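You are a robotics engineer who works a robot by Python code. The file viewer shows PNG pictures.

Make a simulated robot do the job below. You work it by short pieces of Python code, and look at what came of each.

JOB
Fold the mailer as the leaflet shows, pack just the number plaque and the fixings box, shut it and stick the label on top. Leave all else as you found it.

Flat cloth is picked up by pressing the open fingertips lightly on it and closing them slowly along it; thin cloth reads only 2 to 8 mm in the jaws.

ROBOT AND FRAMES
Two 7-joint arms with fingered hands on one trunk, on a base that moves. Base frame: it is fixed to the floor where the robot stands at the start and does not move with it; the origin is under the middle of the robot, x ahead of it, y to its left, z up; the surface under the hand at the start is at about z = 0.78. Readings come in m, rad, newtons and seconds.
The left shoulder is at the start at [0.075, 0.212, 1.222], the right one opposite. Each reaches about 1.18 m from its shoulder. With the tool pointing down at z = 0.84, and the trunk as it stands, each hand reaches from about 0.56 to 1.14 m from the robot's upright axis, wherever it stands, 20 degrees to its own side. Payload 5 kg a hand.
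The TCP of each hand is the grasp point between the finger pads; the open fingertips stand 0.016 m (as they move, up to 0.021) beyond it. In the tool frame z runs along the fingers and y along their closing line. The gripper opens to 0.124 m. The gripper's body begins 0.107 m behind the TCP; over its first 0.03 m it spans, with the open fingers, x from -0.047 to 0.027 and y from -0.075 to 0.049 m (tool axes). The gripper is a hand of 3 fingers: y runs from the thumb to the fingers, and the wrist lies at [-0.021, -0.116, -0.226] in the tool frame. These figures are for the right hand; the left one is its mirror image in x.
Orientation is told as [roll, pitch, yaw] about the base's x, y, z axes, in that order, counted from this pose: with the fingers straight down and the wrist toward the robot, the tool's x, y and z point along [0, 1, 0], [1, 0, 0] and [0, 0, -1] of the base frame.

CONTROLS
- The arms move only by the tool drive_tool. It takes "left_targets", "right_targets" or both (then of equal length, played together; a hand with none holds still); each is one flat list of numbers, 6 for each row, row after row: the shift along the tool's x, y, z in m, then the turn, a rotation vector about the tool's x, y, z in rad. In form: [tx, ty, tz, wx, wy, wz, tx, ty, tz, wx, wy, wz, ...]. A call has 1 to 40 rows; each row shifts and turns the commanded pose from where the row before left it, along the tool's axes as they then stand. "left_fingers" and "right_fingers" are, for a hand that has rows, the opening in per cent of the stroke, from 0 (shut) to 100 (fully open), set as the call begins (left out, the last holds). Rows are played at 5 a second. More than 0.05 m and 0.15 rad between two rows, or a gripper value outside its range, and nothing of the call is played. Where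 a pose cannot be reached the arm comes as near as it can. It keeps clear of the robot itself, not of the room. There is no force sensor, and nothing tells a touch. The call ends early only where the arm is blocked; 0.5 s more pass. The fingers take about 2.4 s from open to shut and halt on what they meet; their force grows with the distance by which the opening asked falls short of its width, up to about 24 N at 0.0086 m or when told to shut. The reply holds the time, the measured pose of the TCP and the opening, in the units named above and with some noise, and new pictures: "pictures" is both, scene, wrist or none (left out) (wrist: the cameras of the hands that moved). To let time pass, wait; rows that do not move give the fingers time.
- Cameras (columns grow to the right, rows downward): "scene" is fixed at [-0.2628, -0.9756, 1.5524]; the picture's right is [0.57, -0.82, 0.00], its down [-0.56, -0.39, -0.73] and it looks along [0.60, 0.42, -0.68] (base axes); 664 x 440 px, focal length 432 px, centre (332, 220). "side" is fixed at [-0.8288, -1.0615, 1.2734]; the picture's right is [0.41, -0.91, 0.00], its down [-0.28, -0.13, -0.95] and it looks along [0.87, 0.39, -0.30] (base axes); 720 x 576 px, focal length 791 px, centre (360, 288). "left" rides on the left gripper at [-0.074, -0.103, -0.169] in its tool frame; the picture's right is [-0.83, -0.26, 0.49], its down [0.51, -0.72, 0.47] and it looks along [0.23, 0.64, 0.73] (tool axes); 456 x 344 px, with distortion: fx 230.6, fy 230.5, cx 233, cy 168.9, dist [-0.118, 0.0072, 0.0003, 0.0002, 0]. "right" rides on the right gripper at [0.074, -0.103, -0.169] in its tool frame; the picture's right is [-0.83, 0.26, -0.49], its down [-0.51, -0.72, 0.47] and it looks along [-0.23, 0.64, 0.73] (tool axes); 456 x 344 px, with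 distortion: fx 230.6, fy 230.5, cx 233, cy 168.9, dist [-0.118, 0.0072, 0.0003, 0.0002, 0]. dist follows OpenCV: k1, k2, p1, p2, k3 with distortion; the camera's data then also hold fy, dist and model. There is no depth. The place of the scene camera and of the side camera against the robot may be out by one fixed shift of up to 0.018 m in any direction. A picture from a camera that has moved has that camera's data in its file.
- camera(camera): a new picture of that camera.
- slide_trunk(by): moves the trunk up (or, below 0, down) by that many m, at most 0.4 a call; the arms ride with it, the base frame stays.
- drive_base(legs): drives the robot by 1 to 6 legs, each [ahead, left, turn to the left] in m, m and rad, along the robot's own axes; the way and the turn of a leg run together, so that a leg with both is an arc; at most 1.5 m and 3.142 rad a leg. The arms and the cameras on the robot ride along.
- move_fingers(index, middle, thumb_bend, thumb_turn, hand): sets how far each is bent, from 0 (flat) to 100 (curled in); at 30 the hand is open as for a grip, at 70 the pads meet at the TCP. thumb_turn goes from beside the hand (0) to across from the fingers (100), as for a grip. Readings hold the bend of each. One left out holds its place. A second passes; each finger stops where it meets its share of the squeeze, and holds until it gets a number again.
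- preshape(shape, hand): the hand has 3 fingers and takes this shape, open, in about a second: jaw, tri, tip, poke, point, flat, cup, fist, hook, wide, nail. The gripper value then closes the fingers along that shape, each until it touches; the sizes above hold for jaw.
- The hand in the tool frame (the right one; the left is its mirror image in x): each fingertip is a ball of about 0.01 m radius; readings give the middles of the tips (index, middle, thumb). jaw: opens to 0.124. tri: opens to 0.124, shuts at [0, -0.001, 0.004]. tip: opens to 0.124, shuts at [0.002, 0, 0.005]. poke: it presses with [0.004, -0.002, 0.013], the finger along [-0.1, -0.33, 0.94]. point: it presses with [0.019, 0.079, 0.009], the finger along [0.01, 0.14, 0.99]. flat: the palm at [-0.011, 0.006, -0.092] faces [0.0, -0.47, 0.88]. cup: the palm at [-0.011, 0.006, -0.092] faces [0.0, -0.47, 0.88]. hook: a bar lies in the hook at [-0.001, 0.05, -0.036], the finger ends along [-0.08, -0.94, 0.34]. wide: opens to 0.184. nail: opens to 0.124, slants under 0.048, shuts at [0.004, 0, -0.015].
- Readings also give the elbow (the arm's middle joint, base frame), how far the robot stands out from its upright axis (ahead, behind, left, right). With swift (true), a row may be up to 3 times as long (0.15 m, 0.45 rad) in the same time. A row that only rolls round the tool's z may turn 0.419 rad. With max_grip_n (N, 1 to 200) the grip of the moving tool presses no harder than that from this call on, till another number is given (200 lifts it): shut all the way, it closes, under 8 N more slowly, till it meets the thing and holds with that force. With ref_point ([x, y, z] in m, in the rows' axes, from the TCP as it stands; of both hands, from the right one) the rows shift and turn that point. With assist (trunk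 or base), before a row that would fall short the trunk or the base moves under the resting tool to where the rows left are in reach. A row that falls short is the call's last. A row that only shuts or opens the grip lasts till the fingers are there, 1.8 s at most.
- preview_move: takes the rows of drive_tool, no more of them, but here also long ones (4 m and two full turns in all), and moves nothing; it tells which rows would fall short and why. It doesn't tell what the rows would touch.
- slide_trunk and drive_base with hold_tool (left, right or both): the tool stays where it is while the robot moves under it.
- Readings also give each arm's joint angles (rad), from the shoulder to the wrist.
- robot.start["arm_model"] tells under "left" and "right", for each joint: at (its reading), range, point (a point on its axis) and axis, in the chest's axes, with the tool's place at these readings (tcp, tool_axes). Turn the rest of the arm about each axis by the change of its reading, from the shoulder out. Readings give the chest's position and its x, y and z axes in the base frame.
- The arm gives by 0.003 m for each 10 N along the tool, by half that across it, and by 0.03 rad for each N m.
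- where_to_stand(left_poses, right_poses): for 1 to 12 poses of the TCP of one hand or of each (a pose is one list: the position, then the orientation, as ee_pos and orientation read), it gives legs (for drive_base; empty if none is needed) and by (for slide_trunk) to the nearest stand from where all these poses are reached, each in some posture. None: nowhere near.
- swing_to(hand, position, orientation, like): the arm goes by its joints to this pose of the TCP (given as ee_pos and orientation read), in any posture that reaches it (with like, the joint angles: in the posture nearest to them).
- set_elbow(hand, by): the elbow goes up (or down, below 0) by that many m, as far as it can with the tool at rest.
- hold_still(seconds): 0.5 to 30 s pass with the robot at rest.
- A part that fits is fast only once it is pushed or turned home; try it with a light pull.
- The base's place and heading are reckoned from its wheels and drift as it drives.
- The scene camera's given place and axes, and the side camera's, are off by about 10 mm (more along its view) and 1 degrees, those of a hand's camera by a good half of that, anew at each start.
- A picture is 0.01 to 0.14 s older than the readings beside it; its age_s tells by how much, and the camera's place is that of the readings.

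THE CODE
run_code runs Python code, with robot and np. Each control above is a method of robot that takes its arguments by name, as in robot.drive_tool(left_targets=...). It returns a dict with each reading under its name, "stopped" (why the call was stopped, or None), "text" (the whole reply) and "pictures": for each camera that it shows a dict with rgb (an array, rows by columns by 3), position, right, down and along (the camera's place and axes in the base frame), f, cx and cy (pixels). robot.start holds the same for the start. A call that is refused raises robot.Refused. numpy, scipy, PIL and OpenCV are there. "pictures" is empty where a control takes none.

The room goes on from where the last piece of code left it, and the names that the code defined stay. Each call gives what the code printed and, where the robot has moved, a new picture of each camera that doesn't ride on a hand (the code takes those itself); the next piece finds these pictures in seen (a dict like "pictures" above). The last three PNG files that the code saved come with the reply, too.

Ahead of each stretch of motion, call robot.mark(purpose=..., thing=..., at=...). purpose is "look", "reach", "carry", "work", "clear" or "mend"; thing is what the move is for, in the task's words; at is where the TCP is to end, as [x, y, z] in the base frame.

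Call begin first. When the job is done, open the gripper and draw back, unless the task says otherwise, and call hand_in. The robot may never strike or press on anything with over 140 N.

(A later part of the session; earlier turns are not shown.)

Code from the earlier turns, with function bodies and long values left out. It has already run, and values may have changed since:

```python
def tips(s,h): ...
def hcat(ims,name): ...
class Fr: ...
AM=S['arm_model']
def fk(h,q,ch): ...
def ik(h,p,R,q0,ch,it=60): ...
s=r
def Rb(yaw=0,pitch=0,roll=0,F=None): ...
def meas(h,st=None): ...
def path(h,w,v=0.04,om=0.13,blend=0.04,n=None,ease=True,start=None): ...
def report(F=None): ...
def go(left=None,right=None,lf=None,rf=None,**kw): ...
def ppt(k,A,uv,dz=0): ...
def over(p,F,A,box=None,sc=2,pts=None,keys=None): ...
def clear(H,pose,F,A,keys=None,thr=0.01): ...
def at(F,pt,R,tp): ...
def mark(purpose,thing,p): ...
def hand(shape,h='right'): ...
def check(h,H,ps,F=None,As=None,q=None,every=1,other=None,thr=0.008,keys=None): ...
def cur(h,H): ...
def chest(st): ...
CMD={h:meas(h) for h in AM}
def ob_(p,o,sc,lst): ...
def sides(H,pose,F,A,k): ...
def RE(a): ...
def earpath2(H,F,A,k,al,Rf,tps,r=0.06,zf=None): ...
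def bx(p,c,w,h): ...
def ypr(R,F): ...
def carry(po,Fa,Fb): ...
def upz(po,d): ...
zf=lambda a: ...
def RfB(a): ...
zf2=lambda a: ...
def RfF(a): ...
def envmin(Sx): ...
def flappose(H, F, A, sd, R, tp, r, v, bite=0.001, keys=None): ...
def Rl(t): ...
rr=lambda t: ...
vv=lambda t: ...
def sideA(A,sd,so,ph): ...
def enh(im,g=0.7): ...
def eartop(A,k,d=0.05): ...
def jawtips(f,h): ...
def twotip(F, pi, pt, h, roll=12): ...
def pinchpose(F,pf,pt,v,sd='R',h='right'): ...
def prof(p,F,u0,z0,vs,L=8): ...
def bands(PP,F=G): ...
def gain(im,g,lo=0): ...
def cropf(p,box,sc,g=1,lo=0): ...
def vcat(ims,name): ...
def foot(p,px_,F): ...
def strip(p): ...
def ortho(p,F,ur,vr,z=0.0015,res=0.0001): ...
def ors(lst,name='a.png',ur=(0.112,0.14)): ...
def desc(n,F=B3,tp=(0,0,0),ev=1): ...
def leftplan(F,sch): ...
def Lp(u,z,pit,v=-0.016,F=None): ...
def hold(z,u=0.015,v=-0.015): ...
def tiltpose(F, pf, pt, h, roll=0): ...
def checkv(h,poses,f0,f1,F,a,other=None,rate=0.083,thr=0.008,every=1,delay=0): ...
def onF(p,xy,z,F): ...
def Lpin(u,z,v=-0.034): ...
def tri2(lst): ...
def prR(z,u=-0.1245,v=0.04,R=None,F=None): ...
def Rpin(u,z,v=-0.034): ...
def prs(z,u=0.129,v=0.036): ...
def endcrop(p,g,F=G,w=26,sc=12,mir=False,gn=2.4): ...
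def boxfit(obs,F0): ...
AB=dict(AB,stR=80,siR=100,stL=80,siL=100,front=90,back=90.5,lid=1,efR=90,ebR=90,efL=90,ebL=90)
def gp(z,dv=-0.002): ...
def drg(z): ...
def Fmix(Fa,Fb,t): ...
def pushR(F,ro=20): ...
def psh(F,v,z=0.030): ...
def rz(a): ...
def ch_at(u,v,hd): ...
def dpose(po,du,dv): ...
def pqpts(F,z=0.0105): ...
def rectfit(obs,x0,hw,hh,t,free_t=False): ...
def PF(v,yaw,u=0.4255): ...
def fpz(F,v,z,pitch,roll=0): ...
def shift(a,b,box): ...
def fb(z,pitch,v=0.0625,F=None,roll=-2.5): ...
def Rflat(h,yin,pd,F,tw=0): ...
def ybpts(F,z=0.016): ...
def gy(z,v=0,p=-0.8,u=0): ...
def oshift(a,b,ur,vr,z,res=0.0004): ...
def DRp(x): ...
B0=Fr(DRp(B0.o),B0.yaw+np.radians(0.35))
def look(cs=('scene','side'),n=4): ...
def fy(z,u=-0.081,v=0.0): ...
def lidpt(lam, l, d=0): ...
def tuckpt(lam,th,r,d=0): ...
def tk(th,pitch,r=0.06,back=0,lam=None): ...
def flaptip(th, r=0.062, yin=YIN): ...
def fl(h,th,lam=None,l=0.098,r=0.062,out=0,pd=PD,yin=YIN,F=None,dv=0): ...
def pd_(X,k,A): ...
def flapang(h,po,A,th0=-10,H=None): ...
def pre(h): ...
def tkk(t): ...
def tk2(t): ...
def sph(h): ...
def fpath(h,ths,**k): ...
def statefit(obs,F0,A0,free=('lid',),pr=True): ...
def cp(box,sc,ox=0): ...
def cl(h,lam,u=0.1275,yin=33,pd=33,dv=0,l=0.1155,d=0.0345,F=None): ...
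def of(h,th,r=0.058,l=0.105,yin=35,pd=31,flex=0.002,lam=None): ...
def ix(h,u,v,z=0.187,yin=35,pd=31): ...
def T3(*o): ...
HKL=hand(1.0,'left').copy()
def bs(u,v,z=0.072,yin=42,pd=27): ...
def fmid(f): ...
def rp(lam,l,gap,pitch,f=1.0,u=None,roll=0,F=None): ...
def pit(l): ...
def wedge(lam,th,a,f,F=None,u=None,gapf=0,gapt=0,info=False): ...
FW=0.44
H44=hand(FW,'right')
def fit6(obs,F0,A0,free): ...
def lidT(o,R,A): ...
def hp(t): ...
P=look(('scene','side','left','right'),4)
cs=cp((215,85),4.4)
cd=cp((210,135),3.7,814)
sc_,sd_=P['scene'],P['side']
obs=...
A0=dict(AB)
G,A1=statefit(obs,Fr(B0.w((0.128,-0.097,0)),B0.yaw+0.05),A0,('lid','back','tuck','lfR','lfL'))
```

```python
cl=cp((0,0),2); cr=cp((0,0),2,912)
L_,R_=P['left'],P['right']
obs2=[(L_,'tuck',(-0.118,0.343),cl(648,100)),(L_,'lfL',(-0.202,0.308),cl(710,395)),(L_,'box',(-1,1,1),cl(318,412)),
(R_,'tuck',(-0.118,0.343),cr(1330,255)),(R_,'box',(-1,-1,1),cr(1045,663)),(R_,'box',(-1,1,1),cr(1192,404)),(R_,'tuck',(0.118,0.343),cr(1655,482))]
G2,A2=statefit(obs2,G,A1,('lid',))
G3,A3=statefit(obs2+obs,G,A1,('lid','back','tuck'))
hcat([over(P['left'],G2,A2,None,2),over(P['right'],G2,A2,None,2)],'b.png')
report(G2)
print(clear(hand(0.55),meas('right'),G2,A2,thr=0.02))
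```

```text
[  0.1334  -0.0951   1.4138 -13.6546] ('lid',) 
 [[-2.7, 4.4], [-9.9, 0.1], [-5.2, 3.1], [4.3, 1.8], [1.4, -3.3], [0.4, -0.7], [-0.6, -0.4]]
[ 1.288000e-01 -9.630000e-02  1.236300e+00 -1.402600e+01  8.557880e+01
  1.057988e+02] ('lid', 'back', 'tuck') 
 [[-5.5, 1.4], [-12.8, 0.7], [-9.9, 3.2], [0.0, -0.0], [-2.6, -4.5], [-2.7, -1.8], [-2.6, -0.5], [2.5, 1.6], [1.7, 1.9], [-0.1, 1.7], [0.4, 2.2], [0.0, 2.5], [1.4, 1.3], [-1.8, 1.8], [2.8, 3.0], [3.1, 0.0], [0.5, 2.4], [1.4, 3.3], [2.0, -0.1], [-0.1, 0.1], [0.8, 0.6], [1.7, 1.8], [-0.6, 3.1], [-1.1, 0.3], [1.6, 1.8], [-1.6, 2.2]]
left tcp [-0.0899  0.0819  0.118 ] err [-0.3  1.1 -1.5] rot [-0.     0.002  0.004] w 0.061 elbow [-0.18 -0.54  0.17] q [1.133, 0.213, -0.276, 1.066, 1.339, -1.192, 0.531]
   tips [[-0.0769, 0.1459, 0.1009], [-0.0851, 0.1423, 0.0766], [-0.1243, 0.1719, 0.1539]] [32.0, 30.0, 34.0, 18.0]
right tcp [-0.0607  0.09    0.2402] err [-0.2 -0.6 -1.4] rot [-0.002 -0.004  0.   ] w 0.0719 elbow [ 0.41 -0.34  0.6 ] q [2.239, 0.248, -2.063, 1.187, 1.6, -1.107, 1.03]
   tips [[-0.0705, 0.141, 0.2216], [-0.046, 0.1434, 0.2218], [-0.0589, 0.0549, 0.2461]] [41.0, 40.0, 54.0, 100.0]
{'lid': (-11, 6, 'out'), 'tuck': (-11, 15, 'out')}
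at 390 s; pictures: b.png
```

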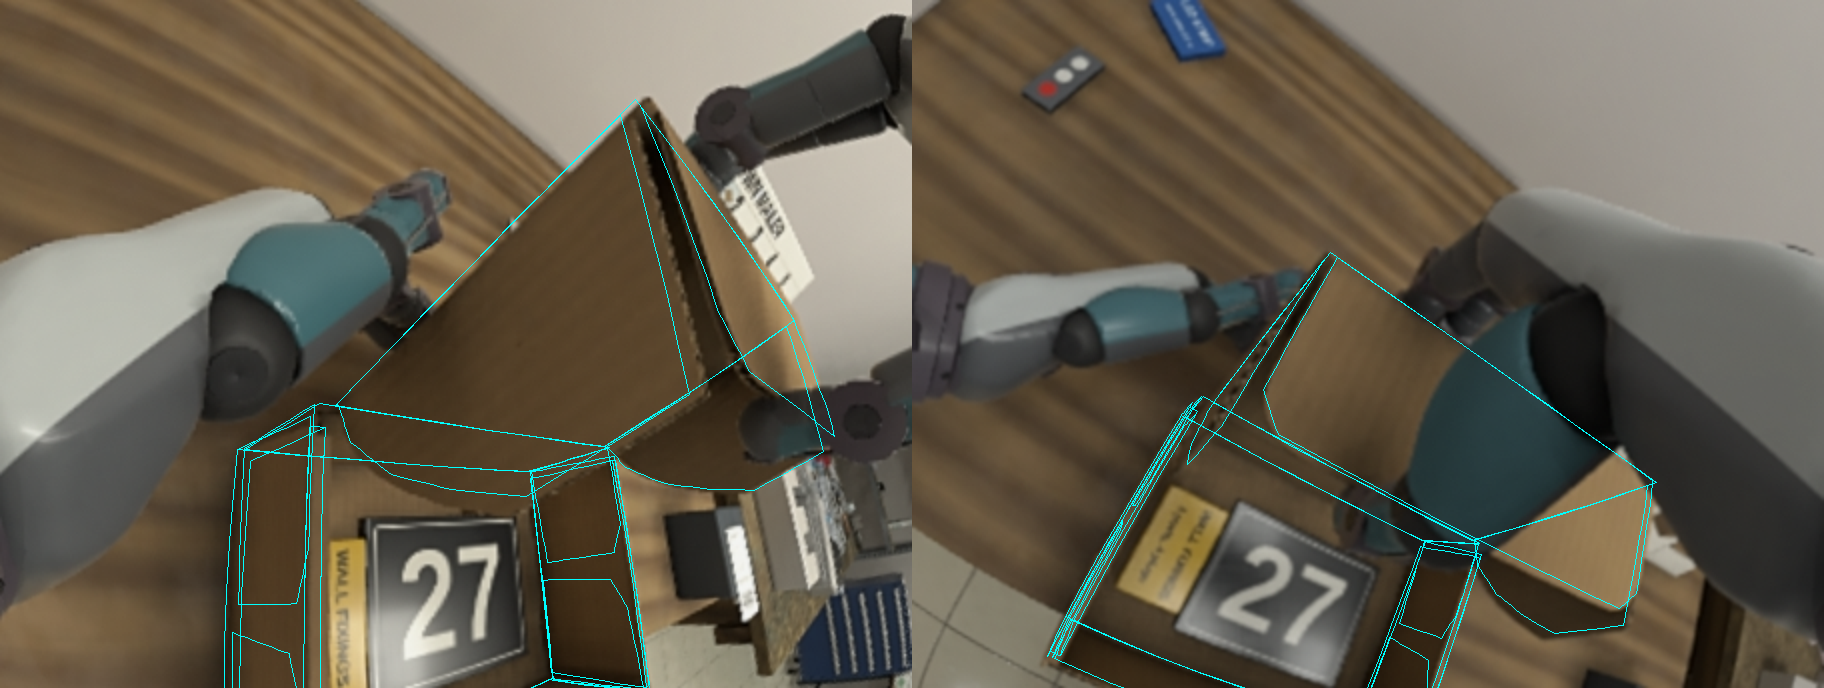

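```python
G=Fr(G2.o+B0.v*0.028,G2.yaw); AB=dict(A2); AB.update(back=85.5,lid=-13,lfL=90,lfR=87)
print(clear(HKL,meas('left'),G,AB,thr=0.02))
p1=dpose(CMD['right'],0,0.028)
Lsp=cur('left',HKL)
UR=-0.06
# planned wedge sequence
for lam,th,a in [(5,93,0.022),(15,94,0.025),(30,96,0.03),(45,99,0.033),(55,102,0.035),(62,104,0.035),(66,104,0.035)]:
    print(lam,th,wedge(lam,th,a,FW,info=True)[1:])
ps=[wedge(lam,th,a,FW) for lam,th,a in [(5,93,0.022),(15,94,0.025),(30,96,0.03),(45,99,0.033),(55,102,0.035),(62,104,0.035),(66,104,0.035)]]
As=[dict(AB,back=90,lid=lam,tuck=th) for lam,th in [(5,93),(15,94),(30,96),(45,99),(55,102),(62,104),(66,104)]]
_=check('right',H44,ps,G,As,other=Lsp)
```

```text
{'back': (9, 9, 'out'), 'lid': (-2, 13, 'out'), 'lfL': (0, 13, 'out')}
5 93 (0.0559, np.float64(-18.1), array([-0.0638,  0.0158,  0.2598]), array([0.0158, 0.2598]))
15 94 (0.0548, np.float64(-9.8), array([-0.0638, -0.0116,  0.2441]), array([-0.0116,  0.2441]))
30 96 (0.0528, np.float64(2.4), array([-0.0638, -0.0462,  0.2125]), array([-0.0462,  0.2125]))
45 99 (0.0525, np.float64(17.2), array([-0.0638, -0.0717,  0.1718]), array([-0.0717,  0.1718]))
55 102 (0.0528, np.float64(27.9), array([-0.0638, -0.0816,  0.1408]), array([-0.0816,  0.1408]))
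62 104 (0.054, np.float64(36.8), array([-0.0638, -0.0854,  0.1178]), array([-0.0854,  0.1178]))
66 104 (0.054, np.float64(40.8), array([-0.0638, -0.087 ,  0.1057]), array([-0.087 ,  0.1057]))
0  m0.54 q [ 2.2  0.3 -2.   1.2  1.7 -1.1  1. ] el [ 0.42 -0.34  0.6 ] {'lid': (-1, 19, 'out'), 'tuck': (-3, 29, 'out')}
1  m0.46 q [ 2.3  0.3 -2.1  1.4  1.5 -1.   1.3] el [ 0.44 -0.35  0.63] {'lid': (-2, 19, 'out'), 'tuck': (-2, 29, 'out')}
2  m0.35 q [ 2.4  0.3 -2.2  1.7  1.1 -1.   1.7] el [ 0.45 -0.36  0.65] {'lid': (-2, 19, 'out'), 'tuck': (-2, 29, 'out')}
3  m0.27 q [ 2.3  0.3 -2.3  1.9  0.7 -1.1  2.1] el [ 0.45 -0.35  0.63] {'lid': (-2, 19, 'out'), 'tuck': (-2, 29, 'out')}
4  m0.22 q [ 2.3  0.3 -2.3  1.9  0.4 -1.3  2.3] el [ 0.43 -0.34  0.6 ] {'lid': (-2, 19, 'out'), 'tuck': (-1, 29, 'out')}
5  m0.17 q [ 2.2  0.2 -2.4  1.9  0.2 -1.5  2.4] el [ 0.41 -0.33  0.57] {'lid': (-2, 19, 'out'), 'tuck': (-1, 29, 'out')}
6  m0.14 q [ 2.2  0.2 -2.4  1.9  0.2 -1.6  2.4] el [ 0.4  -0.33  0.55] {'front': (6, 29, 'in'), 'lid': (-2, 19, 'out'), 'tuck': (-1, 29, 'out')}
at 390 s; pictures: none, as the robot has not moved
```

```python
print(np.array(AM['right']['range']).round(2))
rg=np.array(AM['right']['range']); ch=chest(s)
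q0=np.array(s['right_joint angles'])
def nullscan(h,po,q,steps=range(-8,9),dq=0.15):
    out=[]
    q,_=ik(h,*po,q,ch)
    for sg in (1,-1):
        qq=q.copy()
        for i in range(12):
            qq=qq.copy(); qq[2]+=sg*dq*1.0; qq[0]-=sg*dq*0.8
            qq,e=ik(h,*po,qq,ch)
            out.append((qq[2].round(2),round(e,4),np.minimum(qq-rg[:,0],rg[:,1]-qq).min().round(2),qq.round(2),B0.l(fk(h,qq,ch)[2][3]).round(2)))
    return sorted(out,key=lambda x:x[0])
for k in (0,3,6):
    print('pose',k)
    for o in nullscan('right',ps[k],q0)[::2]: print(*o)
for u in (-0.085,-0.072,-0.06):
  for lam in (5,30,62):
    print(u,lam,clear(HKL,bs(u,0.0995,0.077),G,dict(AB,back=90,lid=lam),thr=0.012))
```

```text
[[-1.15  2.97]
 [-0.4   2.57]
 [-2.57  2.57]
 [ 0.03  2.51]
 [-2.86  2.86]
 [-2.01  2.01]
 [-3.    3.  ]]
pose 0
-2.56 0.0 0.0 [ 2.47  0.07 -2.56  1.18  2.23 -0.82  0.86] [ 0.33 -0.37  0.69]
-2.56 0.0001 0.01 [ 2.47  0.07 -2.56  1.18  2.22 -0.82  0.86] [ 0.34 -0.37  0.69]
-2.56 0.0001 0.01 [ 2.47  0.07 -2.56  1.18  2.22 -0.82  0.86] [ 0.34 -0.37  0.69]
-2.46 0.0001 0.1 [ 2.44  0.12 -2.46  1.19  2.1  -0.87  0.91] [ 0.36 -0.36  0.68]
-2.34 0.0001 0.23 [ 2.38  0.17 -2.34  1.18  1.96 -0.94  0.96] [ 0.38 -0.35  0.66]
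-2.19 0.0 0.37 [ 2.32  0.22 -2.19  1.18  1.81 -1.03  0.99] [ 0.4  -0.35  0.63]
-1.94 0.0 0.63 [ 2.19  0.29 -1.94  1.18  1.59 -1.18  1.01] [ 0.42 -0.34  0.58]
-1.75 0.0 0.72 [ 2.09  0.32 -1.75  1.18  1.44 -1.29  1.  ] [ 0.44 -0.33  0.54]
-1.55 0.0 0.61 [ 1.98  0.33 -1.55  1.18  1.29 -1.4   0.98] [ 0.44 -0.33  0.5 ]
-1.36 0.0 0.51 [ 1.88  0.32 -1.36  1.18  1.14 -1.5   0.94] [ 0.43 -0.33  0.45]
-1.18 0.0 0.42 [ 1.78  0.29 -1.18  1.18  0.99 -1.59  0.89] [ 0.42 -0.34  0.41]
-1.0 0.0 0.33 [ 1.69  0.24 -1.    1.18  0.84 -1.67  0.83] [ 0.41 -0.34  0.38]
pose 3
-2.56 0.0001 0.01 [ 2.51  0.11 -2.56  1.86  0.73 -0.93  2.35] [ 0.36 -0.38  0.71]
-2.56 0.0001 0.01 [ 2.51  0.11 -2.56  1.86  0.73 -0.93  2.34] [ 0.36 -0.38  0.71]
-2.56 0.0001 0.01 [ 2.51  0.11 -2.56  1.86  0.73 -0.93  2.34] [ 0.36 -0.38  0.71]
-2.56 0.0001 0.01 [ 2.51  0.11 -2.56  1.86  0.73 -0.93  2.34] [ 0.36 -0.38  0.71]
-2.53 0.0001 0.03 [ 2.5   0.13 -2.53  1.86  0.72 -0.95  2.32] [ 0.37 -0.37  0.71]
-2.42 0.0 0.15 [ 2.42  0.23 -2.42  1.86  0.7  -1.04  2.2 ] [ 0.41 -0.36  0.67]
-2.2 0.0 0.36 [ 2.26  0.37 -2.2   1.86  0.64 -1.17  2.01] [ 0.47 -0.35  0.6 ]
-2.03 0.0 0.54 [ 2.13  0.44 -2.03  1.86  0.58 -1.26  1.87] [ 0.5  -0.34  0.54]
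-1.83 0.0 0.66 [ 1.97  0.5  -1.83  1.86  0.51 -1.35  1.72] [ 0.52 -0.35  0.48]
-1.63 0.0 0.59 [ 1.8   0.52 -1.63  1.86  0.43 -1.42  1.58] [ 0.53 -0.36  0.42]
-1.43 0.0 0.53 [ 1.64  0.51 -1.43  1.86  0.34 -1.48  1.44] [ 0.53 -0.37  0.35]
-1.24 0.0 0.49 [ 1.48  0.48 -1.24  1.86  0.25 -1.52  1.29] [ 0.52 -0.39  0.3 ]
pose 6
-2.56 0.0 0.0 [ 2.26  0.09 -2.56  1.92  0.28 -1.51  2.58] [ 0.34 -0.34  0.6 ]
-2.56 0.0001 0.01 [ 2.26  0.09 -2.56  1.92  0.28 -1.51  2.57] [ 0.34 -0.34  0.6 ]
-2.56 0.0001 0.01 [ 2.26  0.09 -2.56  1.92  0.28 -1.51  2.57] [ 0.34 -0.34  0.6 ]
-2.56 0.0001 0.01 [ 2.26  0.09 -2.56  1.92  0.28 -1.51  2.57] [ 0.34 -0.34  0.6 ]
-2.56 0.0001 0.01 [ 2.26  0.09 -2.56  1.92  0.28 -1.51  2.57] [ 0.34 -0.34  0.6 ]
-2.48 0.0 0.08 [ 2.21  0.16 -2.48  1.92  0.22 -1.54  2.48] [ 0.37 -0.33  0.57]
-2.3 0.0 0.26 [ 2.07  0.3  -2.3   1.92  0.1  -1.57  2.28] [ 0.43 -0.33  0.51]
-2.16 0.0 0.41 [ 1.96  0.39 -2.16  1.92  0.   -1.58  2.13] [ 0.47 -0.34  0.46]
-1.99 0.0 0.44 [ 1.82  0.45 -1.99  1.92 -0.1  -1.57  1.98] [ 0.5  -0.35  0.41]
-1.8 0.0 0.46 [ 1.67  0.5  -1.8   1.92 -0.19 -1.55  1.82] [ 0.52 -0.37  0.35]
-1.61 0.0 0.5 [ 1.5   0.52 -1.61  1.92 -0.28 -1.51  1.67] [ 0.53 -0.4   0.29]
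-1.41 0.0 0.55 [ 1.33  0.51 -1.41  1.92 -0.37 -1.46  1.52] [ 0.54 -0.43  0.24]
-0.085 5 {'back': (-1, 9, 'out'), 'lid': (0, 13, 'out'), 'lfL': (2, 13, 'out'), 'soL': (11, 2, 'out')}
-0.085 30 {'back': (-1, 9, 'out'), 'lid': (7, 9, 'out'), 'soL': (11, 2, 'out')}
-0.085 62 {'back': (-1, 9, 'out'), 'lid': (7, 9, 'in'), 'soL': (11, 2, 'out')}
-0.072 5 {'back': (-1, 9, 'out'), 'lid': (-4, 12, 'out'), 'ebL': (8, 2, 'out'), 'lfL': (-3, 12, 'out'), 'soL': (5, 2, 'out'), 'stL': (8, 2, 'out'), 'siL': (11, 2, 'in')}
-0.072 30 {'back': (-1, 9, 'out'), 'lid': (7, 9, 'out'), 'ebL': (8, 2, 'out'), 'lfL': (11, 2, 'out'), 'soL': (5, 2, 'out'), 'stL': (8, 2, 'out'), 'siL': (11, 2, 'in')}
-0.072 62 {'back': (-1, 9, 'out'), 'lid': (7, 9, 'in'), 'ebL': (8, 2, 'out'), 'soL': (5, 2, 'out'), 'stL': (8, 2, 'out'), 'siL': (11, 2, 'in')}
-0.06 5 {'back': (-1, 9, 'out'), 'lid': (-6, 12, 'out'), 'ebL': (7, 2, 'in'), 'lfL': (-7, 24, 'out'), 'soL': (6, 2, 'in'), 'stL': (7, 2, 'out'), 'siL': (8, 2, 'in')}
-0.06 30 {'back': (-1, 9, 'out'), 'lid': (4, 2, 'out'), 'ebL': (7, 2, 'in'), 'lfL': (6, 2, 'out'), 'soL': (6, 2, 'in'), 'stL': (7, 2, 'out'), 'siL': (8, 2, 'in')}
-0.06 62 {'back': (-1, 9, 'out'), 'lid': (4, 2, 'out'), 'ebL': (7, 2, 'in'), 'lfL': (7, 2, 'out'), 'soL': (6, 2, 'in'), 'stL': (7, 2, 'out'), 'siL': (8, 2, 'in')}
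at 390 s; pictures: none, as the robot has not moved
```

```python
G=Fr(G2.o+B0.v*0.018,G2.yaw)
p1=dpose(CMD['right'],0,0.018)
mark('mend','mailer',p1[0])
go(right=path('right',[p1],n=4))
report(G)
P=look(('scene','side','left','right'),3)
hcat([over(P['left'],G,AB,None,2),over(P['right'],G,AB,None,2)],'b.png')
```

```text
left tcp [-0.0902  0.064   0.1178] err [-0.2  1.1 -1.7] rot [-0.     0.004  0.004] w 0.061 elbow [-0.18 -0.54  0.17] q [1.133, 0.213, -0.276, 1.068, 1.339, -1.192, 0.532]
   tips [[-0.0772, 0.128, 0.1007], [-0.0855, 0.1243, 0.0764], [-0.1245, 0.154, 0.1538]] [32.0, 30.0, 34.0, 18.0]
right tcp [-0.06    0.0923  0.2397] err [ 0.5  1.7 -1.9] rot [-0.002  0.    -0.002] w 0.0718 elbow [ 0.4  -0.34  0.59] q [2.213, 0.229, -2.044, 1.103, 1.611, -1.114, 0.972]
   tips [[-0.0679, 0.1433, 0.2206], [-0.0452, 0.1445, 0.2212], [-0.0582, 0.0571, 0.2456]] [41.0, 40.0, 54.0, 100.0]
at 392 s; pictures: scene, side, b.png
```

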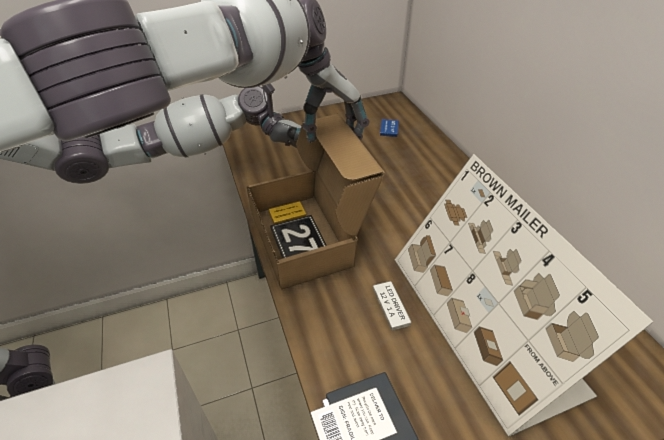

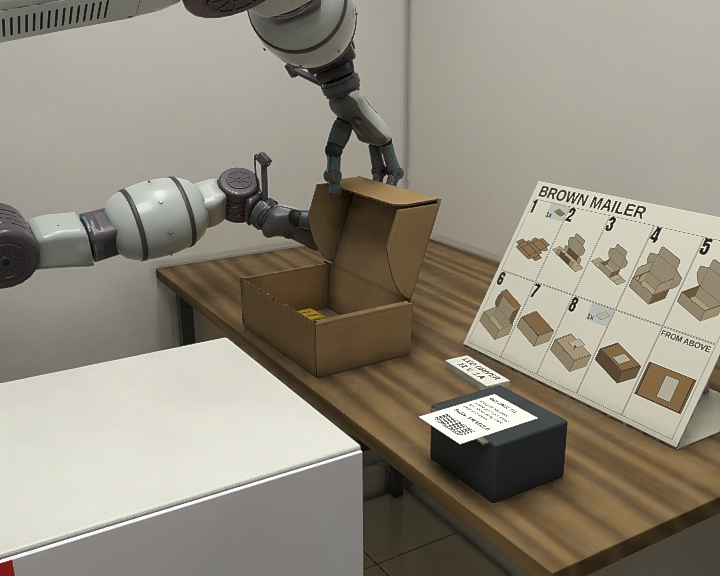

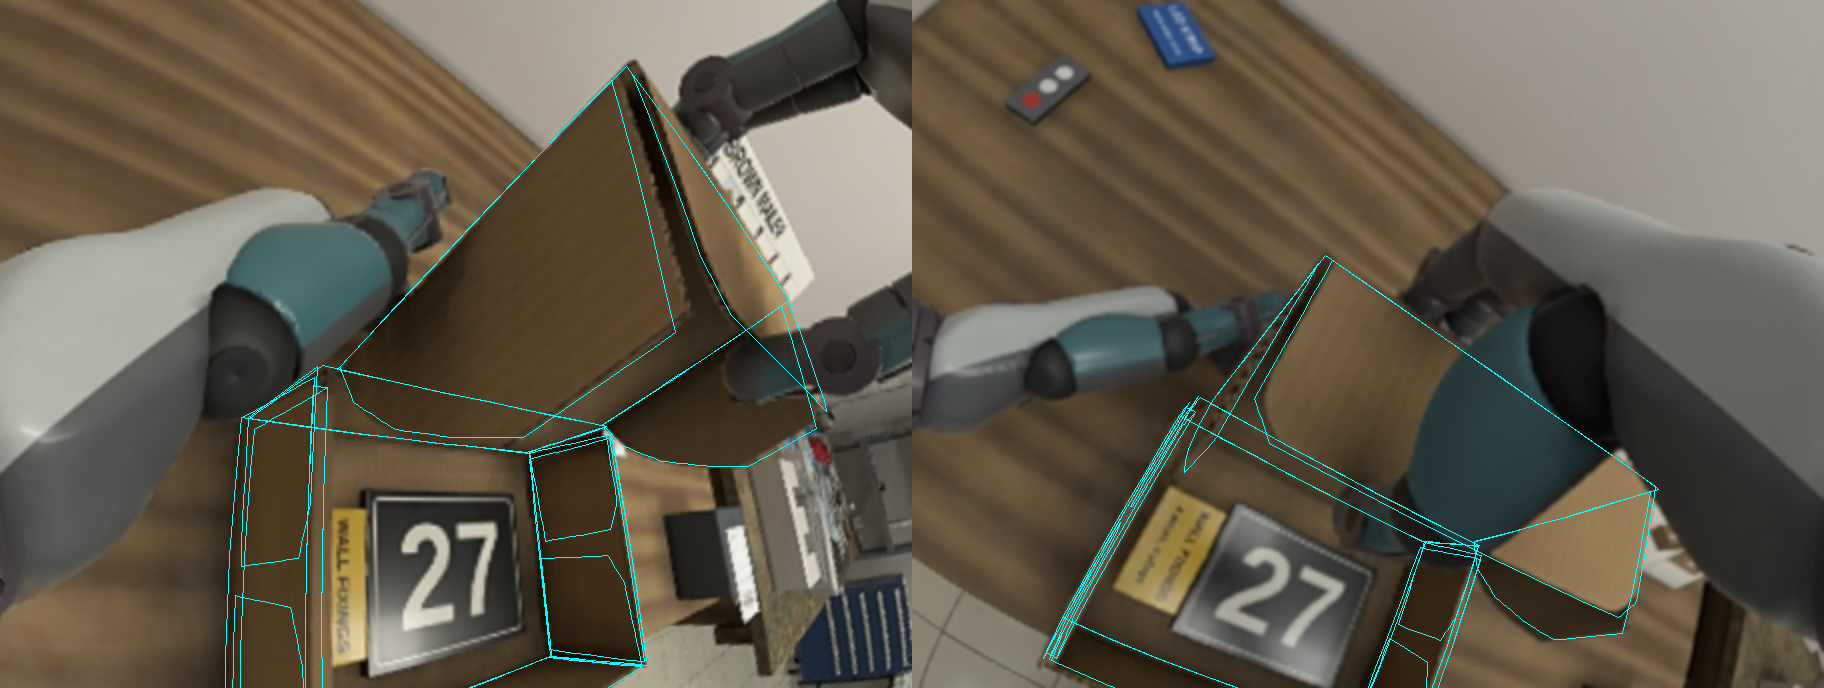

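```python
p0=CMD['right']
Rr=Rb(0,-16,0,G)
p2=at(G,(UR,0.090,0.312),Rr,(0,0,0))
ps=[p0,p0]+path('right',[p2],n=7)
checkv('right',ps,0.58,0.9,G,dict(AB,tuck=69))
mark('mend','mailer lid',p2[0])
go(right=ps,rf=90)
report(G)
P=look(('scene','side','left','right'),3)
AB['tuck']=69
hcat([over(P['scene'],G,AB,(215,65,400,300),4),over(P['side'],G,AB,(210,105,460,400),3.2)],'a.png')
hcat([over(P['left'],G,AB,None,2),over(P['right'],G,AB,None,2)],'b.png')
```

```text
0 f0.66 0  m0.52 q [ 2.2  0.2 -2.   1.1  1.6 -1.1  1. ] el [ 0.4  -0.34  0.59] {'lid': (-11, 16, 'in'), 'tuck': (-11, 15, 'in')}
1 f0.75 0  m0.52 q [ 2.2  0.2 -2.   1.1  1.6 -1.1  1. ] el [ 0.4  -0.34  0.59] {'lid': (-10, 15, 'out'), 'tuck': (-11, 15, 'out')}
2 f0.83 0  m0.53 q [ 2.2  0.2 -2.   1.1  1.6 -1.1  1. ] el [ 0.4  -0.34  0.59] {'lid': (-8, 16, 'out'), 'tuck': (-5, 16, 'out')}
3 f0.90 0  m0.54 q [ 2.2  0.2 -2.   1.1  1.6 -1.1  1. ] el [ 0.4  -0.34  0.6 ] {'lid': (-5, 18, 'out'), 'tuck': (-4, 17, 'out')}
4 f0.90 0  m0.55 q [ 2.2  0.2 -2.   1.1  1.6 -1.1  1. ] el [ 0.4  -0.34  0.6 ] {'lid': (-5, 19, 'out'), 'tuck': (-5, 19, 'out')}
5 f0.90 0  m0.56 q [ 2.3  0.2 -2.   1.1  1.7 -1.2  0.9] el [ 0.41 -0.34  0.61] {'lid': (5, 9, 'out'), 'tuck': (2, 19, 'out')}
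6 f0.90 0  m0.57 q [ 2.3  0.3 -2.   1.1  1.7 -1.2  0.9] el [ 0.41 -0.34  0.61] {}
7 f0.90 0  m0.57 q [ 2.3  0.3 -2.   1.1  1.7 -1.2  0.9] el [ 0.41 -0.34  0.62] {}
8 f0.90 0  m0.58 q [ 2.3  0.3 -2.   1.1  1.7 -1.2  0.9] el [ 0.41 -0.34  0.62] {}
left tcp [-0.0902  0.0641  0.1177] err [-0.2  1.3 -1.8] rot [-0.     0.004  0.004] w 0.061 elbow [-0.18 -0.54  0.17] q [1.134, 0.213, -0.278, 1.068, 1.339, -1.192, 0.532]
   tips [[-0.0772, 0.1281, 0.1006], [-0.0855, 0.1245, 0.0763], [-0.1245, 0.1541, 0.1537]] [32.0, 30.0, 34.0, 18.0]
right tcp [-0.0598  0.0912  0.3115] err [ 0.2  1.2 -0.5] rot [ 0.    -0.006  0.002] w 0.1135 elbow [ 0.4  -0.34  0.62] q [2.292, 0.246, -2.019, 1.1, 1.709, -1.164, 0.932]
   tips [[-0.0687, 0.1536, 0.2891], [-0.045, 0.1534, 0.2888], [-0.0597, 0.0254, 0.3266]] [34.0, 34.0, 33.0, 98.0]
at 396 s; pictures: scene, side, a.png, b.png
```

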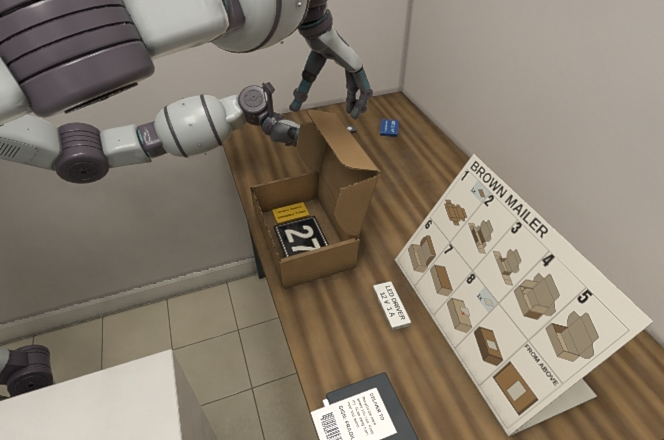

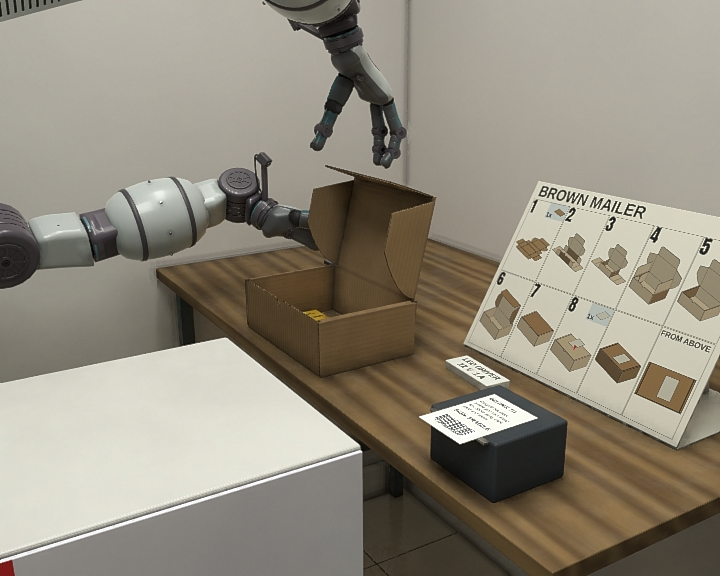

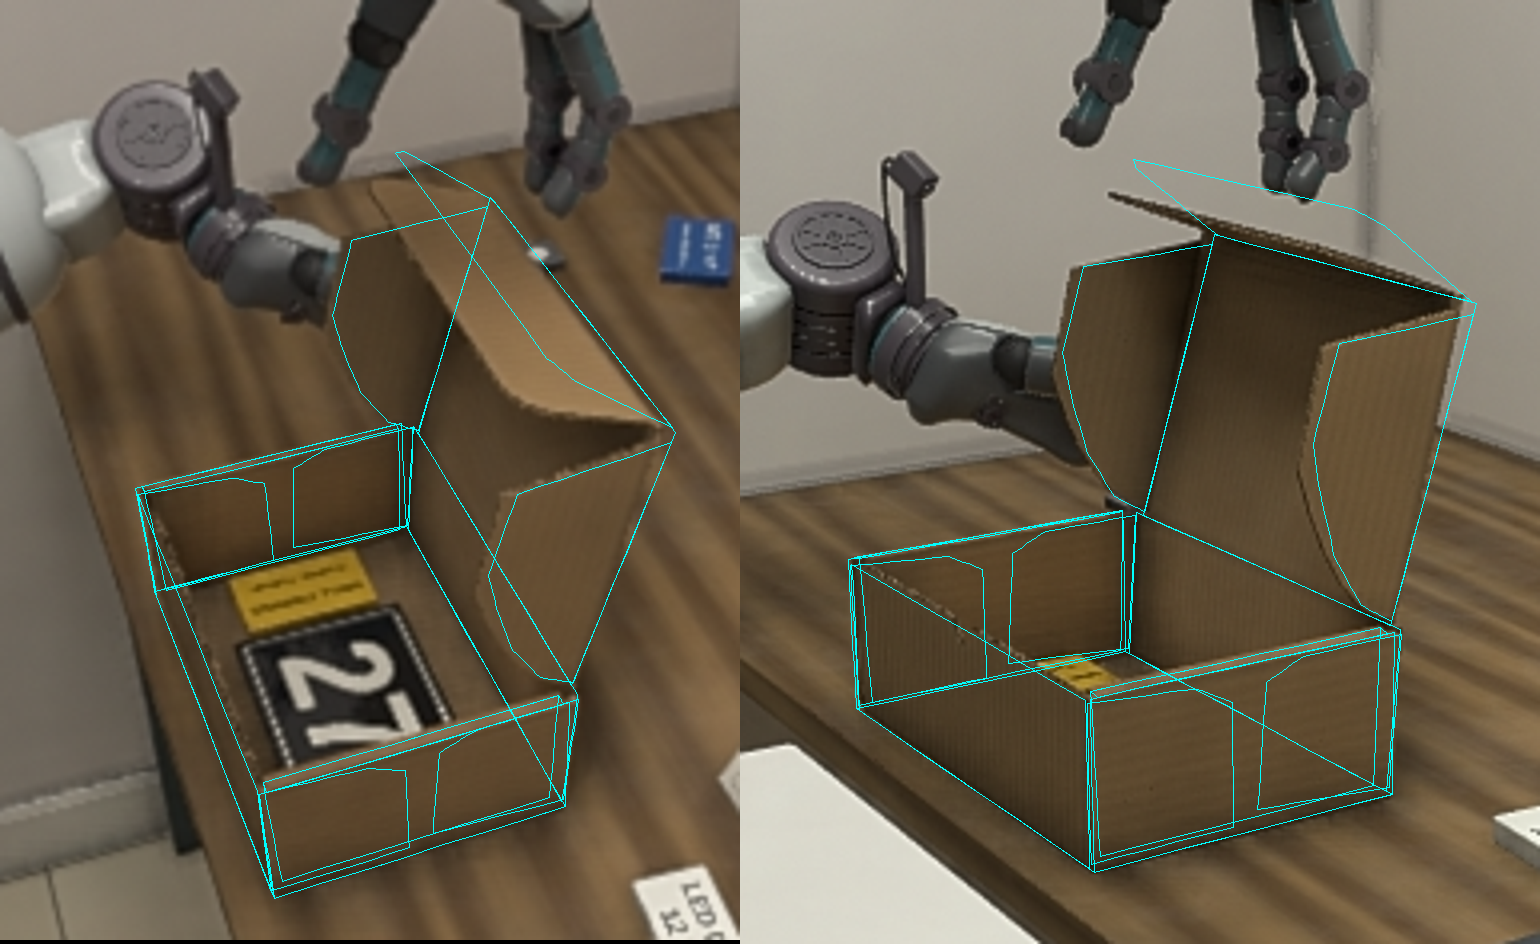

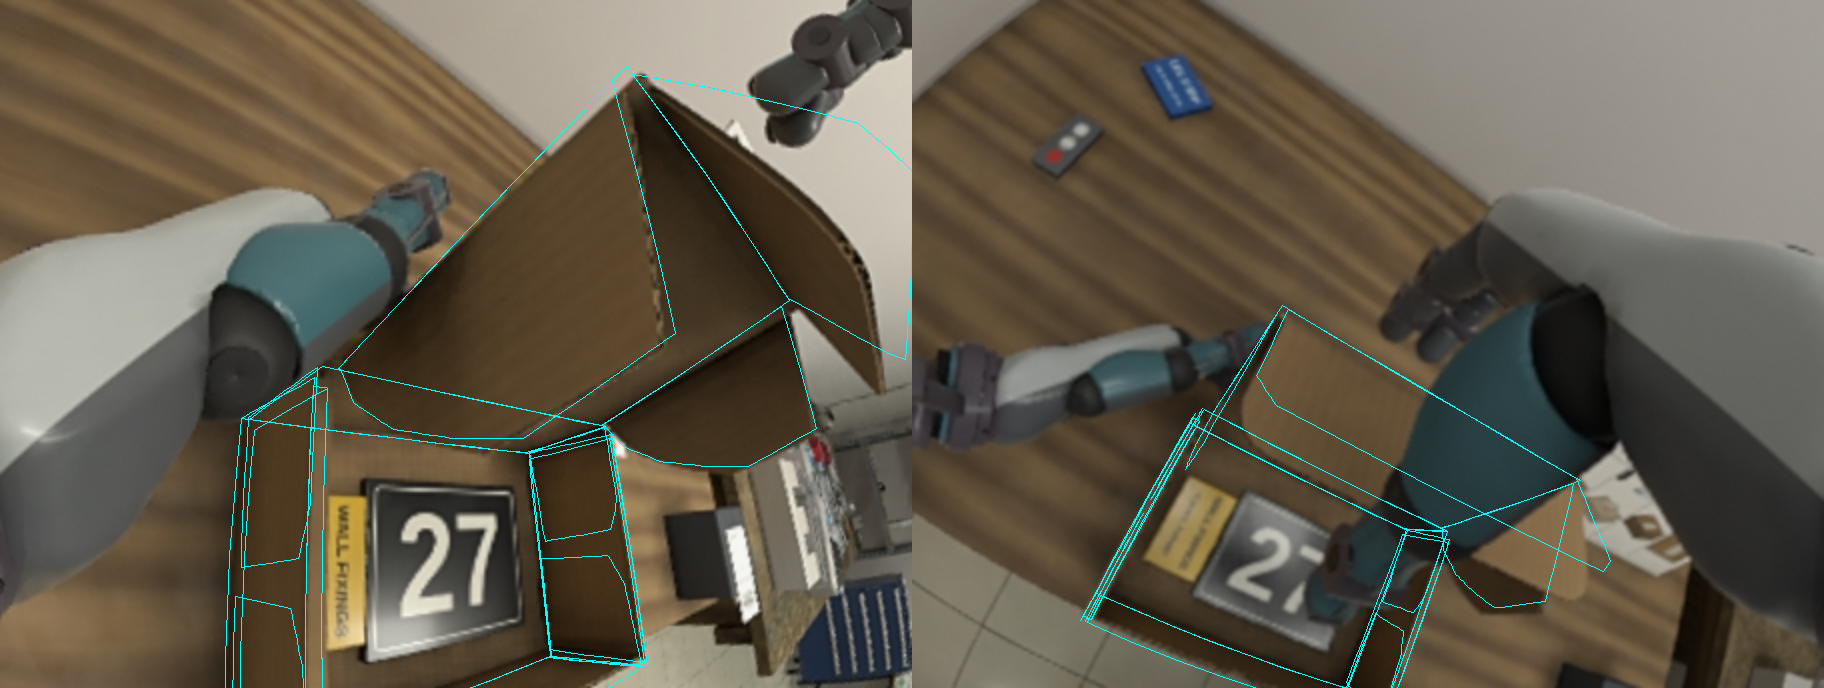

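```python
hcat([cropf(P['scene'],(215,85,400,300),4.4,1.2),cropf(P['side'],(210,135,440,400),3.7,1.2)],'a.png')
hcat([cropf(P['left'],(0,0,456,344),2,1.4),cropf(P['right'],(0,0,456,344),2,1.4)],'b.png')
```

```text
at 396 s; pictures: a.png, b.png
```

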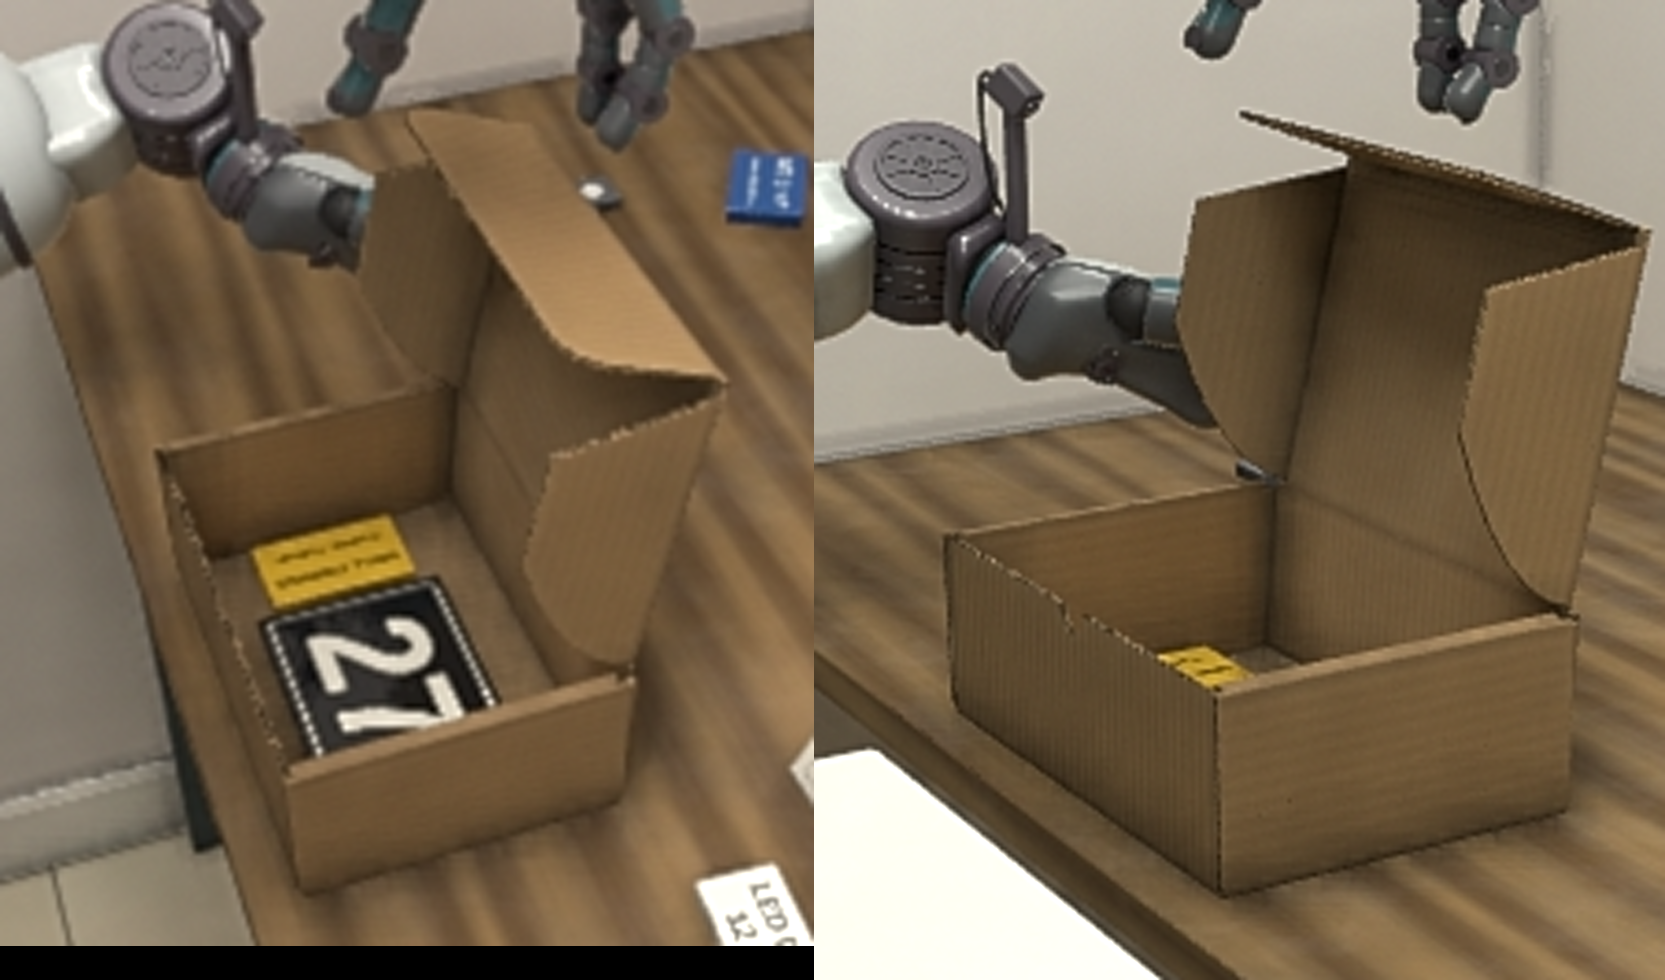

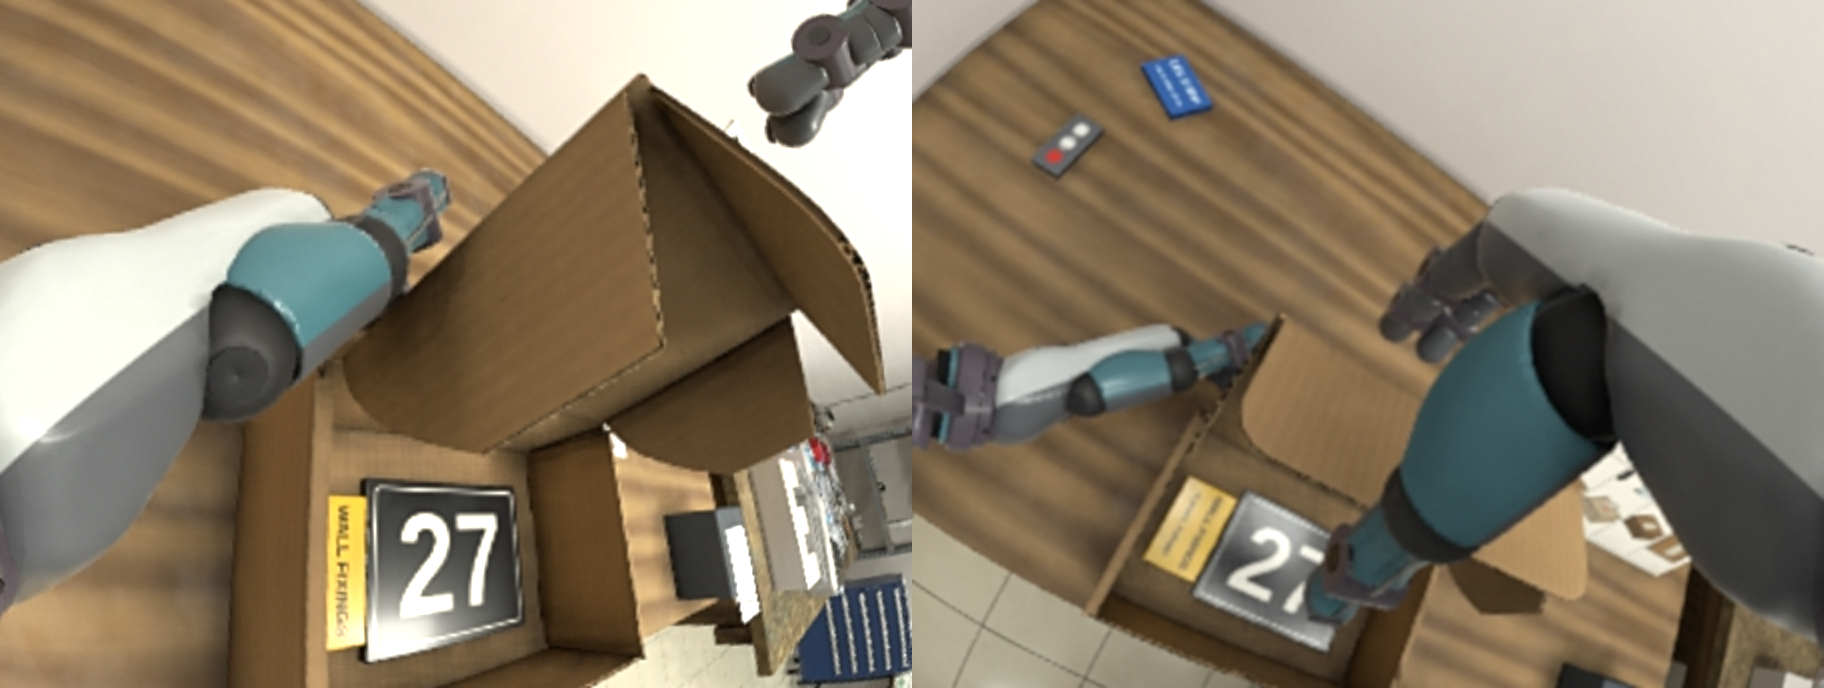

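```python
sc_,sd_,L_,R_=P['scene'],P['side'],P['left'],P['right']
obs=[(sd_,'box',(-1,-1,1),cd(943,538)),(sd_,'box',(-1,-1,0),cd(957,708)),(sd_,'box',(1,-1,1),cd(1219,697)),(sd_,'box',(1,-1,0),cd(1223,895)),(sd_,'box',(1,1,1),cd(1577,620)),(sd_,'box',(1,1,0),cd(1568,810)),
(sd_,'tuck',(0.118,0.343),cd(1649,233)),(sd_,'tuck',(-0.118,0.343),cd(1348,153)),(sd_,'tuck',(-0.110,0.422),cd(1241,113)),(sd_,'lfR',(0.202,0.308),cd(1487,290)),(sd_,'lfL',(-0.202,0.308),cd(1197,200)),
(sc_,'box',(-1,-1,1),cs(157,449)),(sc_,'box',(1,-1,1),cs(290,782)),(sc_,'box',(1,-1,0),cs(304,893)),(sc_,'box',(1,1,0),cs(624,794)),(sc_,'box',(1,1,1),cs(635,675)),(sc_,'tuck',(0.118,0.343),cs(727,381)),(sc_,'tuck',(-0.118,0.343),cs(528,124)),(sc_,'lfR',(0.202,0.308),cs(553,455)),(sc_,'tuck',(-0.110,0.422),cs(410,113))]
Gf,Af=statefit(obs,G,dict(AB,tuck=80),('lid','back','tuck','lfR','lfL'))
obs2=[(L_,'tuck',(-0.118,0.343),cl(641,74)),(L_,'tuck',(0.118,0.343),cl(797,308)),(L_,'tuck',(0.110,0.422),cl(882,393)),(L_,'box',(1,-1,1),cl(645,658)),
(R_,'tuck',(-0.118,0.343),cr(1282,315)),(R_,'box',(-1,-1,1),cr(1087,611)),(R_,'box',(-1,1,1),cr(1203,412))]
Gh,Ah=statefit(obs2,G,Af,('lid','tuck'))
report(Gh)
```

```text
[ 1.26200e-01 -7.24000e-02  1.00270e+00 -1.00716e+01  8.56537e+01
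  8.24565e+01  8.86125e+01  8.59519e+01] ('lid', 'back', 'tuck', 'lfR', 'lfL') 
 [[0.4, -0.2], [-0.9, 0.3], [0.1, 0.7], [0.3, 0.9], [-1.2, 0.8], [0.5, -0.1], [-1.2, 0.1], [2.4, 1.2], [-1.4, 0.0], [0.2, 0.3], [-0.0, 0.1], [0.3, -0.9], [0.1, -0.5], [0.6, 0.1], [0.6, 0.2], [-0.7, 1.3], [-0.1, -1.2], [1.5, 0.5], [0.3, -0.6], [-0.6, -0.7]]
[ 1.31700e-01 -7.05000e-02  1.46920e+00 -9.33960e+00  8.18253e+01] ('lid', 'tuck') 
 [[1.3, 0.8], [-0.9, -2.4], [0.3, 0.4], [-1.1, -0.2], [1.3, -0.8], [-1.5, 0.6], [-2.5, -2.7]]
left tcp [-0.0886  0.0576  0.1177] err [-0.2  1.3 -1.8] rot [-0.     0.004  0.004] w 0.061 elbow [-0.18 -0.54  0.17] q [1.134, 0.213, -0.278, 1.068, 1.339, -1.192, 0.532]
   tips [[-0.0755, 0.1216, 0.1006], [-0.0839, 0.118, 0.0763], [-0.1228, 0.1476, 0.1537]] [32.0, 30.0, 34.0, 18.0]
right tcp [-0.0582  0.0847  0.3115] err [ 0.2  1.2 -0.5] rot [ 0.    -0.006  0.002] w 0.1135 elbow [ 0.4  -0.34  0.62] q [2.292, 0.246, -2.019, 1.1, 1.709, -1.164, 0.932]
   tips [[-0.067, 0.147, 0.2891], [-0.0433, 0.1468, 0.2888], [-0.0581, 0.0189, 0.3266]] [34.0, 34.0, 33.0, 98.0]
at 396 s; pictures: none, as the robot has not moved
```

```python
G=Gh; AB=dict(Ah)
i_,m_,t_=jawtips(FW,'right')
def tp(v,z,pitch,u=-0.064): return at(G,(u,v,z),Rb(0,pitch,0,G),t_)
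print(G.l(G.w(ppt('tuck',AB,(-0.064,0.343)))),ppt('tuck',AB,(-0.064,0.399),-0.0115),ppt('tuck',AB,(-0.064,0.424)))
for lam,th,a in [(-3,99,0.02),(3,99,0.021),(10,99,0.023)]: print(wedge(lam,th,a,FW,info=True)[1:])
pA=tp(0.084,0.305,-20)
ps1=path('right',[pA],n=6)
checkv('right',ps1,0.9,0.44,G,AB)
ps2=path('right',[tp(0.083,0.283,-21),tp(0.058,0.272,-22),wedge(-3,99,0.02,FW),wedge(3,99,0.021,FW),wedge(10,99,0.023,FW)],v=0.012,blend=0.008,start=pA)
print(len(ps2))
for p in ps2: print(G.l(p[0]+p[1]@t_).round(3),G.l(p[0]+p[1]@fmid(FW)).round(3),ypr(p[1],G))
```

```text
[-0.064       0.13434183  0.25297986] [-0.064       0.08665065  0.28450447] [-0.064       0.05916631  0.28314012]
(0.0585, np.float64(-19.2), array([-0.0638,  0.0368,  0.2619]), array([0.0368, 0.2619]))
(0.0582, np.float64(-14.1), array([-0.0638,  0.0193,  0.2557]), array([0.0193, 0.2557]))
(0.0574, np.float64(-8.8), array([-6.380e-02,  2.000e-04,  2.464e-01]), array([2.000e-04, 2.464e-01]))
0 f0.82 0  m0.55 q [ 2.3  0.2 -2.   1.1  1.7 -1.2  0.9] el [ 0.4  -0.34  0.62] {}
1 f0.73 0  m0.56 q [ 2.3  0.2 -2.   1.   1.7 -1.2  0.9] el [ 0.39 -0.34  0.61] {}
2 f0.65 0  m0.57 q [ 2.2  0.2 -2.   1.   1.8 -1.2  0.8] el [ 0.38 -0.34  0.6 ] {}
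3 f0.57 0  m0.57 q [ 2.2  0.2 -2.   0.9  1.8 -1.2  0.8] el [ 0.37 -0.34  0.59] {}
4 f0.48 0  m0.55 q [ 2.2  0.1 -2.   0.8  1.8 -1.2  0.8] el [ 0.36 -0.34  0.59] {}
5 f0.44 0  m0.54 q [ 2.2  0.1 -2.   0.8  1.8 -1.2  0.7] el [ 0.35 -0.33  0.58] {}
11
[-0.064  0.084  0.299] [-0.06   0.153  0.271] [  0.  -20.3   0. ]
[-0.064  0.083  0.288] [-0.06   0.152  0.26 ] [ -0.  -20.8  -0. ]
[-0.064  0.076  0.28 ] [-0.06   0.145  0.251] [ -0.  -21.3  -0. ]
[-0.064  0.066  0.276] [-0.06   0.135  0.246] [  0.  -21.7   0. ]
[-0.064  0.056  0.271] [-0.06   0.125  0.242] [  0.  -21.6  -0. ]
[-0.064  0.046  0.266] [-0.06   0.116  0.239] [  0.  -20.4  -0. ]
[-0.064  0.035  0.261] [-0.06   0.106  0.236] [ -0.  -18.5  -0. ]
[-0.064  0.024  0.257] [-0.06   0.096  0.236] [  0.  -15.4   0. ]
[-0.064  0.013  0.253] [-0.06   0.086  0.235] [  0.  -12.3   0. ]
[-0.064  0.004  0.248] [-0.06   0.078  0.234] [  0. -10.   0.]
[-0.064  0.     0.246] [-0.06   0.074  0.233] [ 0.  -8.8 -0. ]
at 396 s; pictures: none, as the robot has not moved
```

```python
mark('reach','mailer lid',pA[0])
go(right=ps1,rf=44)
print(s['right_gripper_width'],G.l(tips(s,'right')).round(4))
if abs(s['right_gripper_width']-0.0546)<0.004:
    mark('work','mailer lid',ps2[-1][0])
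    go(right=ps2)
report(G)
P=look(('scene','side','left','right'),3)
A=dict(AB,back=89,lid=11,tuck=99)
hcat([over(P['scene'],G,A,(215,85,400,300),4.4),over(P['side'],G,A,(210,135,440,400),3.7)],'a.png')
hcat([over(P['left'],G,A,None,2),over(P['right'],G,A,None,2)],'b.png')
```

```text
0.0547 [[-0.0718  0.1536  0.2769]
 [-0.0486  0.1551  0.2763]
 [-0.064   0.0837  0.3035]]
left tcp [-0.0883  0.0571  0.1185] err [ 0.1  0.8 -1. ] rot [0.002 0.003 0.003] w 0.061 elbow [-0.17 -0.54  0.17] q [1.134, 0.215, -0.278, 1.072, 1.339, -1.192, 0.536]
   tips [[-0.0752, 0.1212, 0.1016], [-0.0835, 0.1176, 0.0772], [-0.1225, 0.1471, 0.1546]] [32.0, 30.0, 34.0, 18.0]
right tcp [-0.0655  0.0409  0.2434] err [-1.7  2.9 -0.3] rot [-0.002  0.002 -0.001] w 0.0542 elbow [ 0.43 -0.34  0.63] q [2.311, 0.305, -2.117, 1.389, 1.484, -1.002, 1.251]
   tips [[-0.073, 0.0756, 0.2327], [-0.0498, 0.0771, 0.2323], [-0.0663, 0.0029, 0.2455]] [53.0, 53.0, 52.0, 100.0]
at 401 s; pictures: scene, side, a.png, b.png
```

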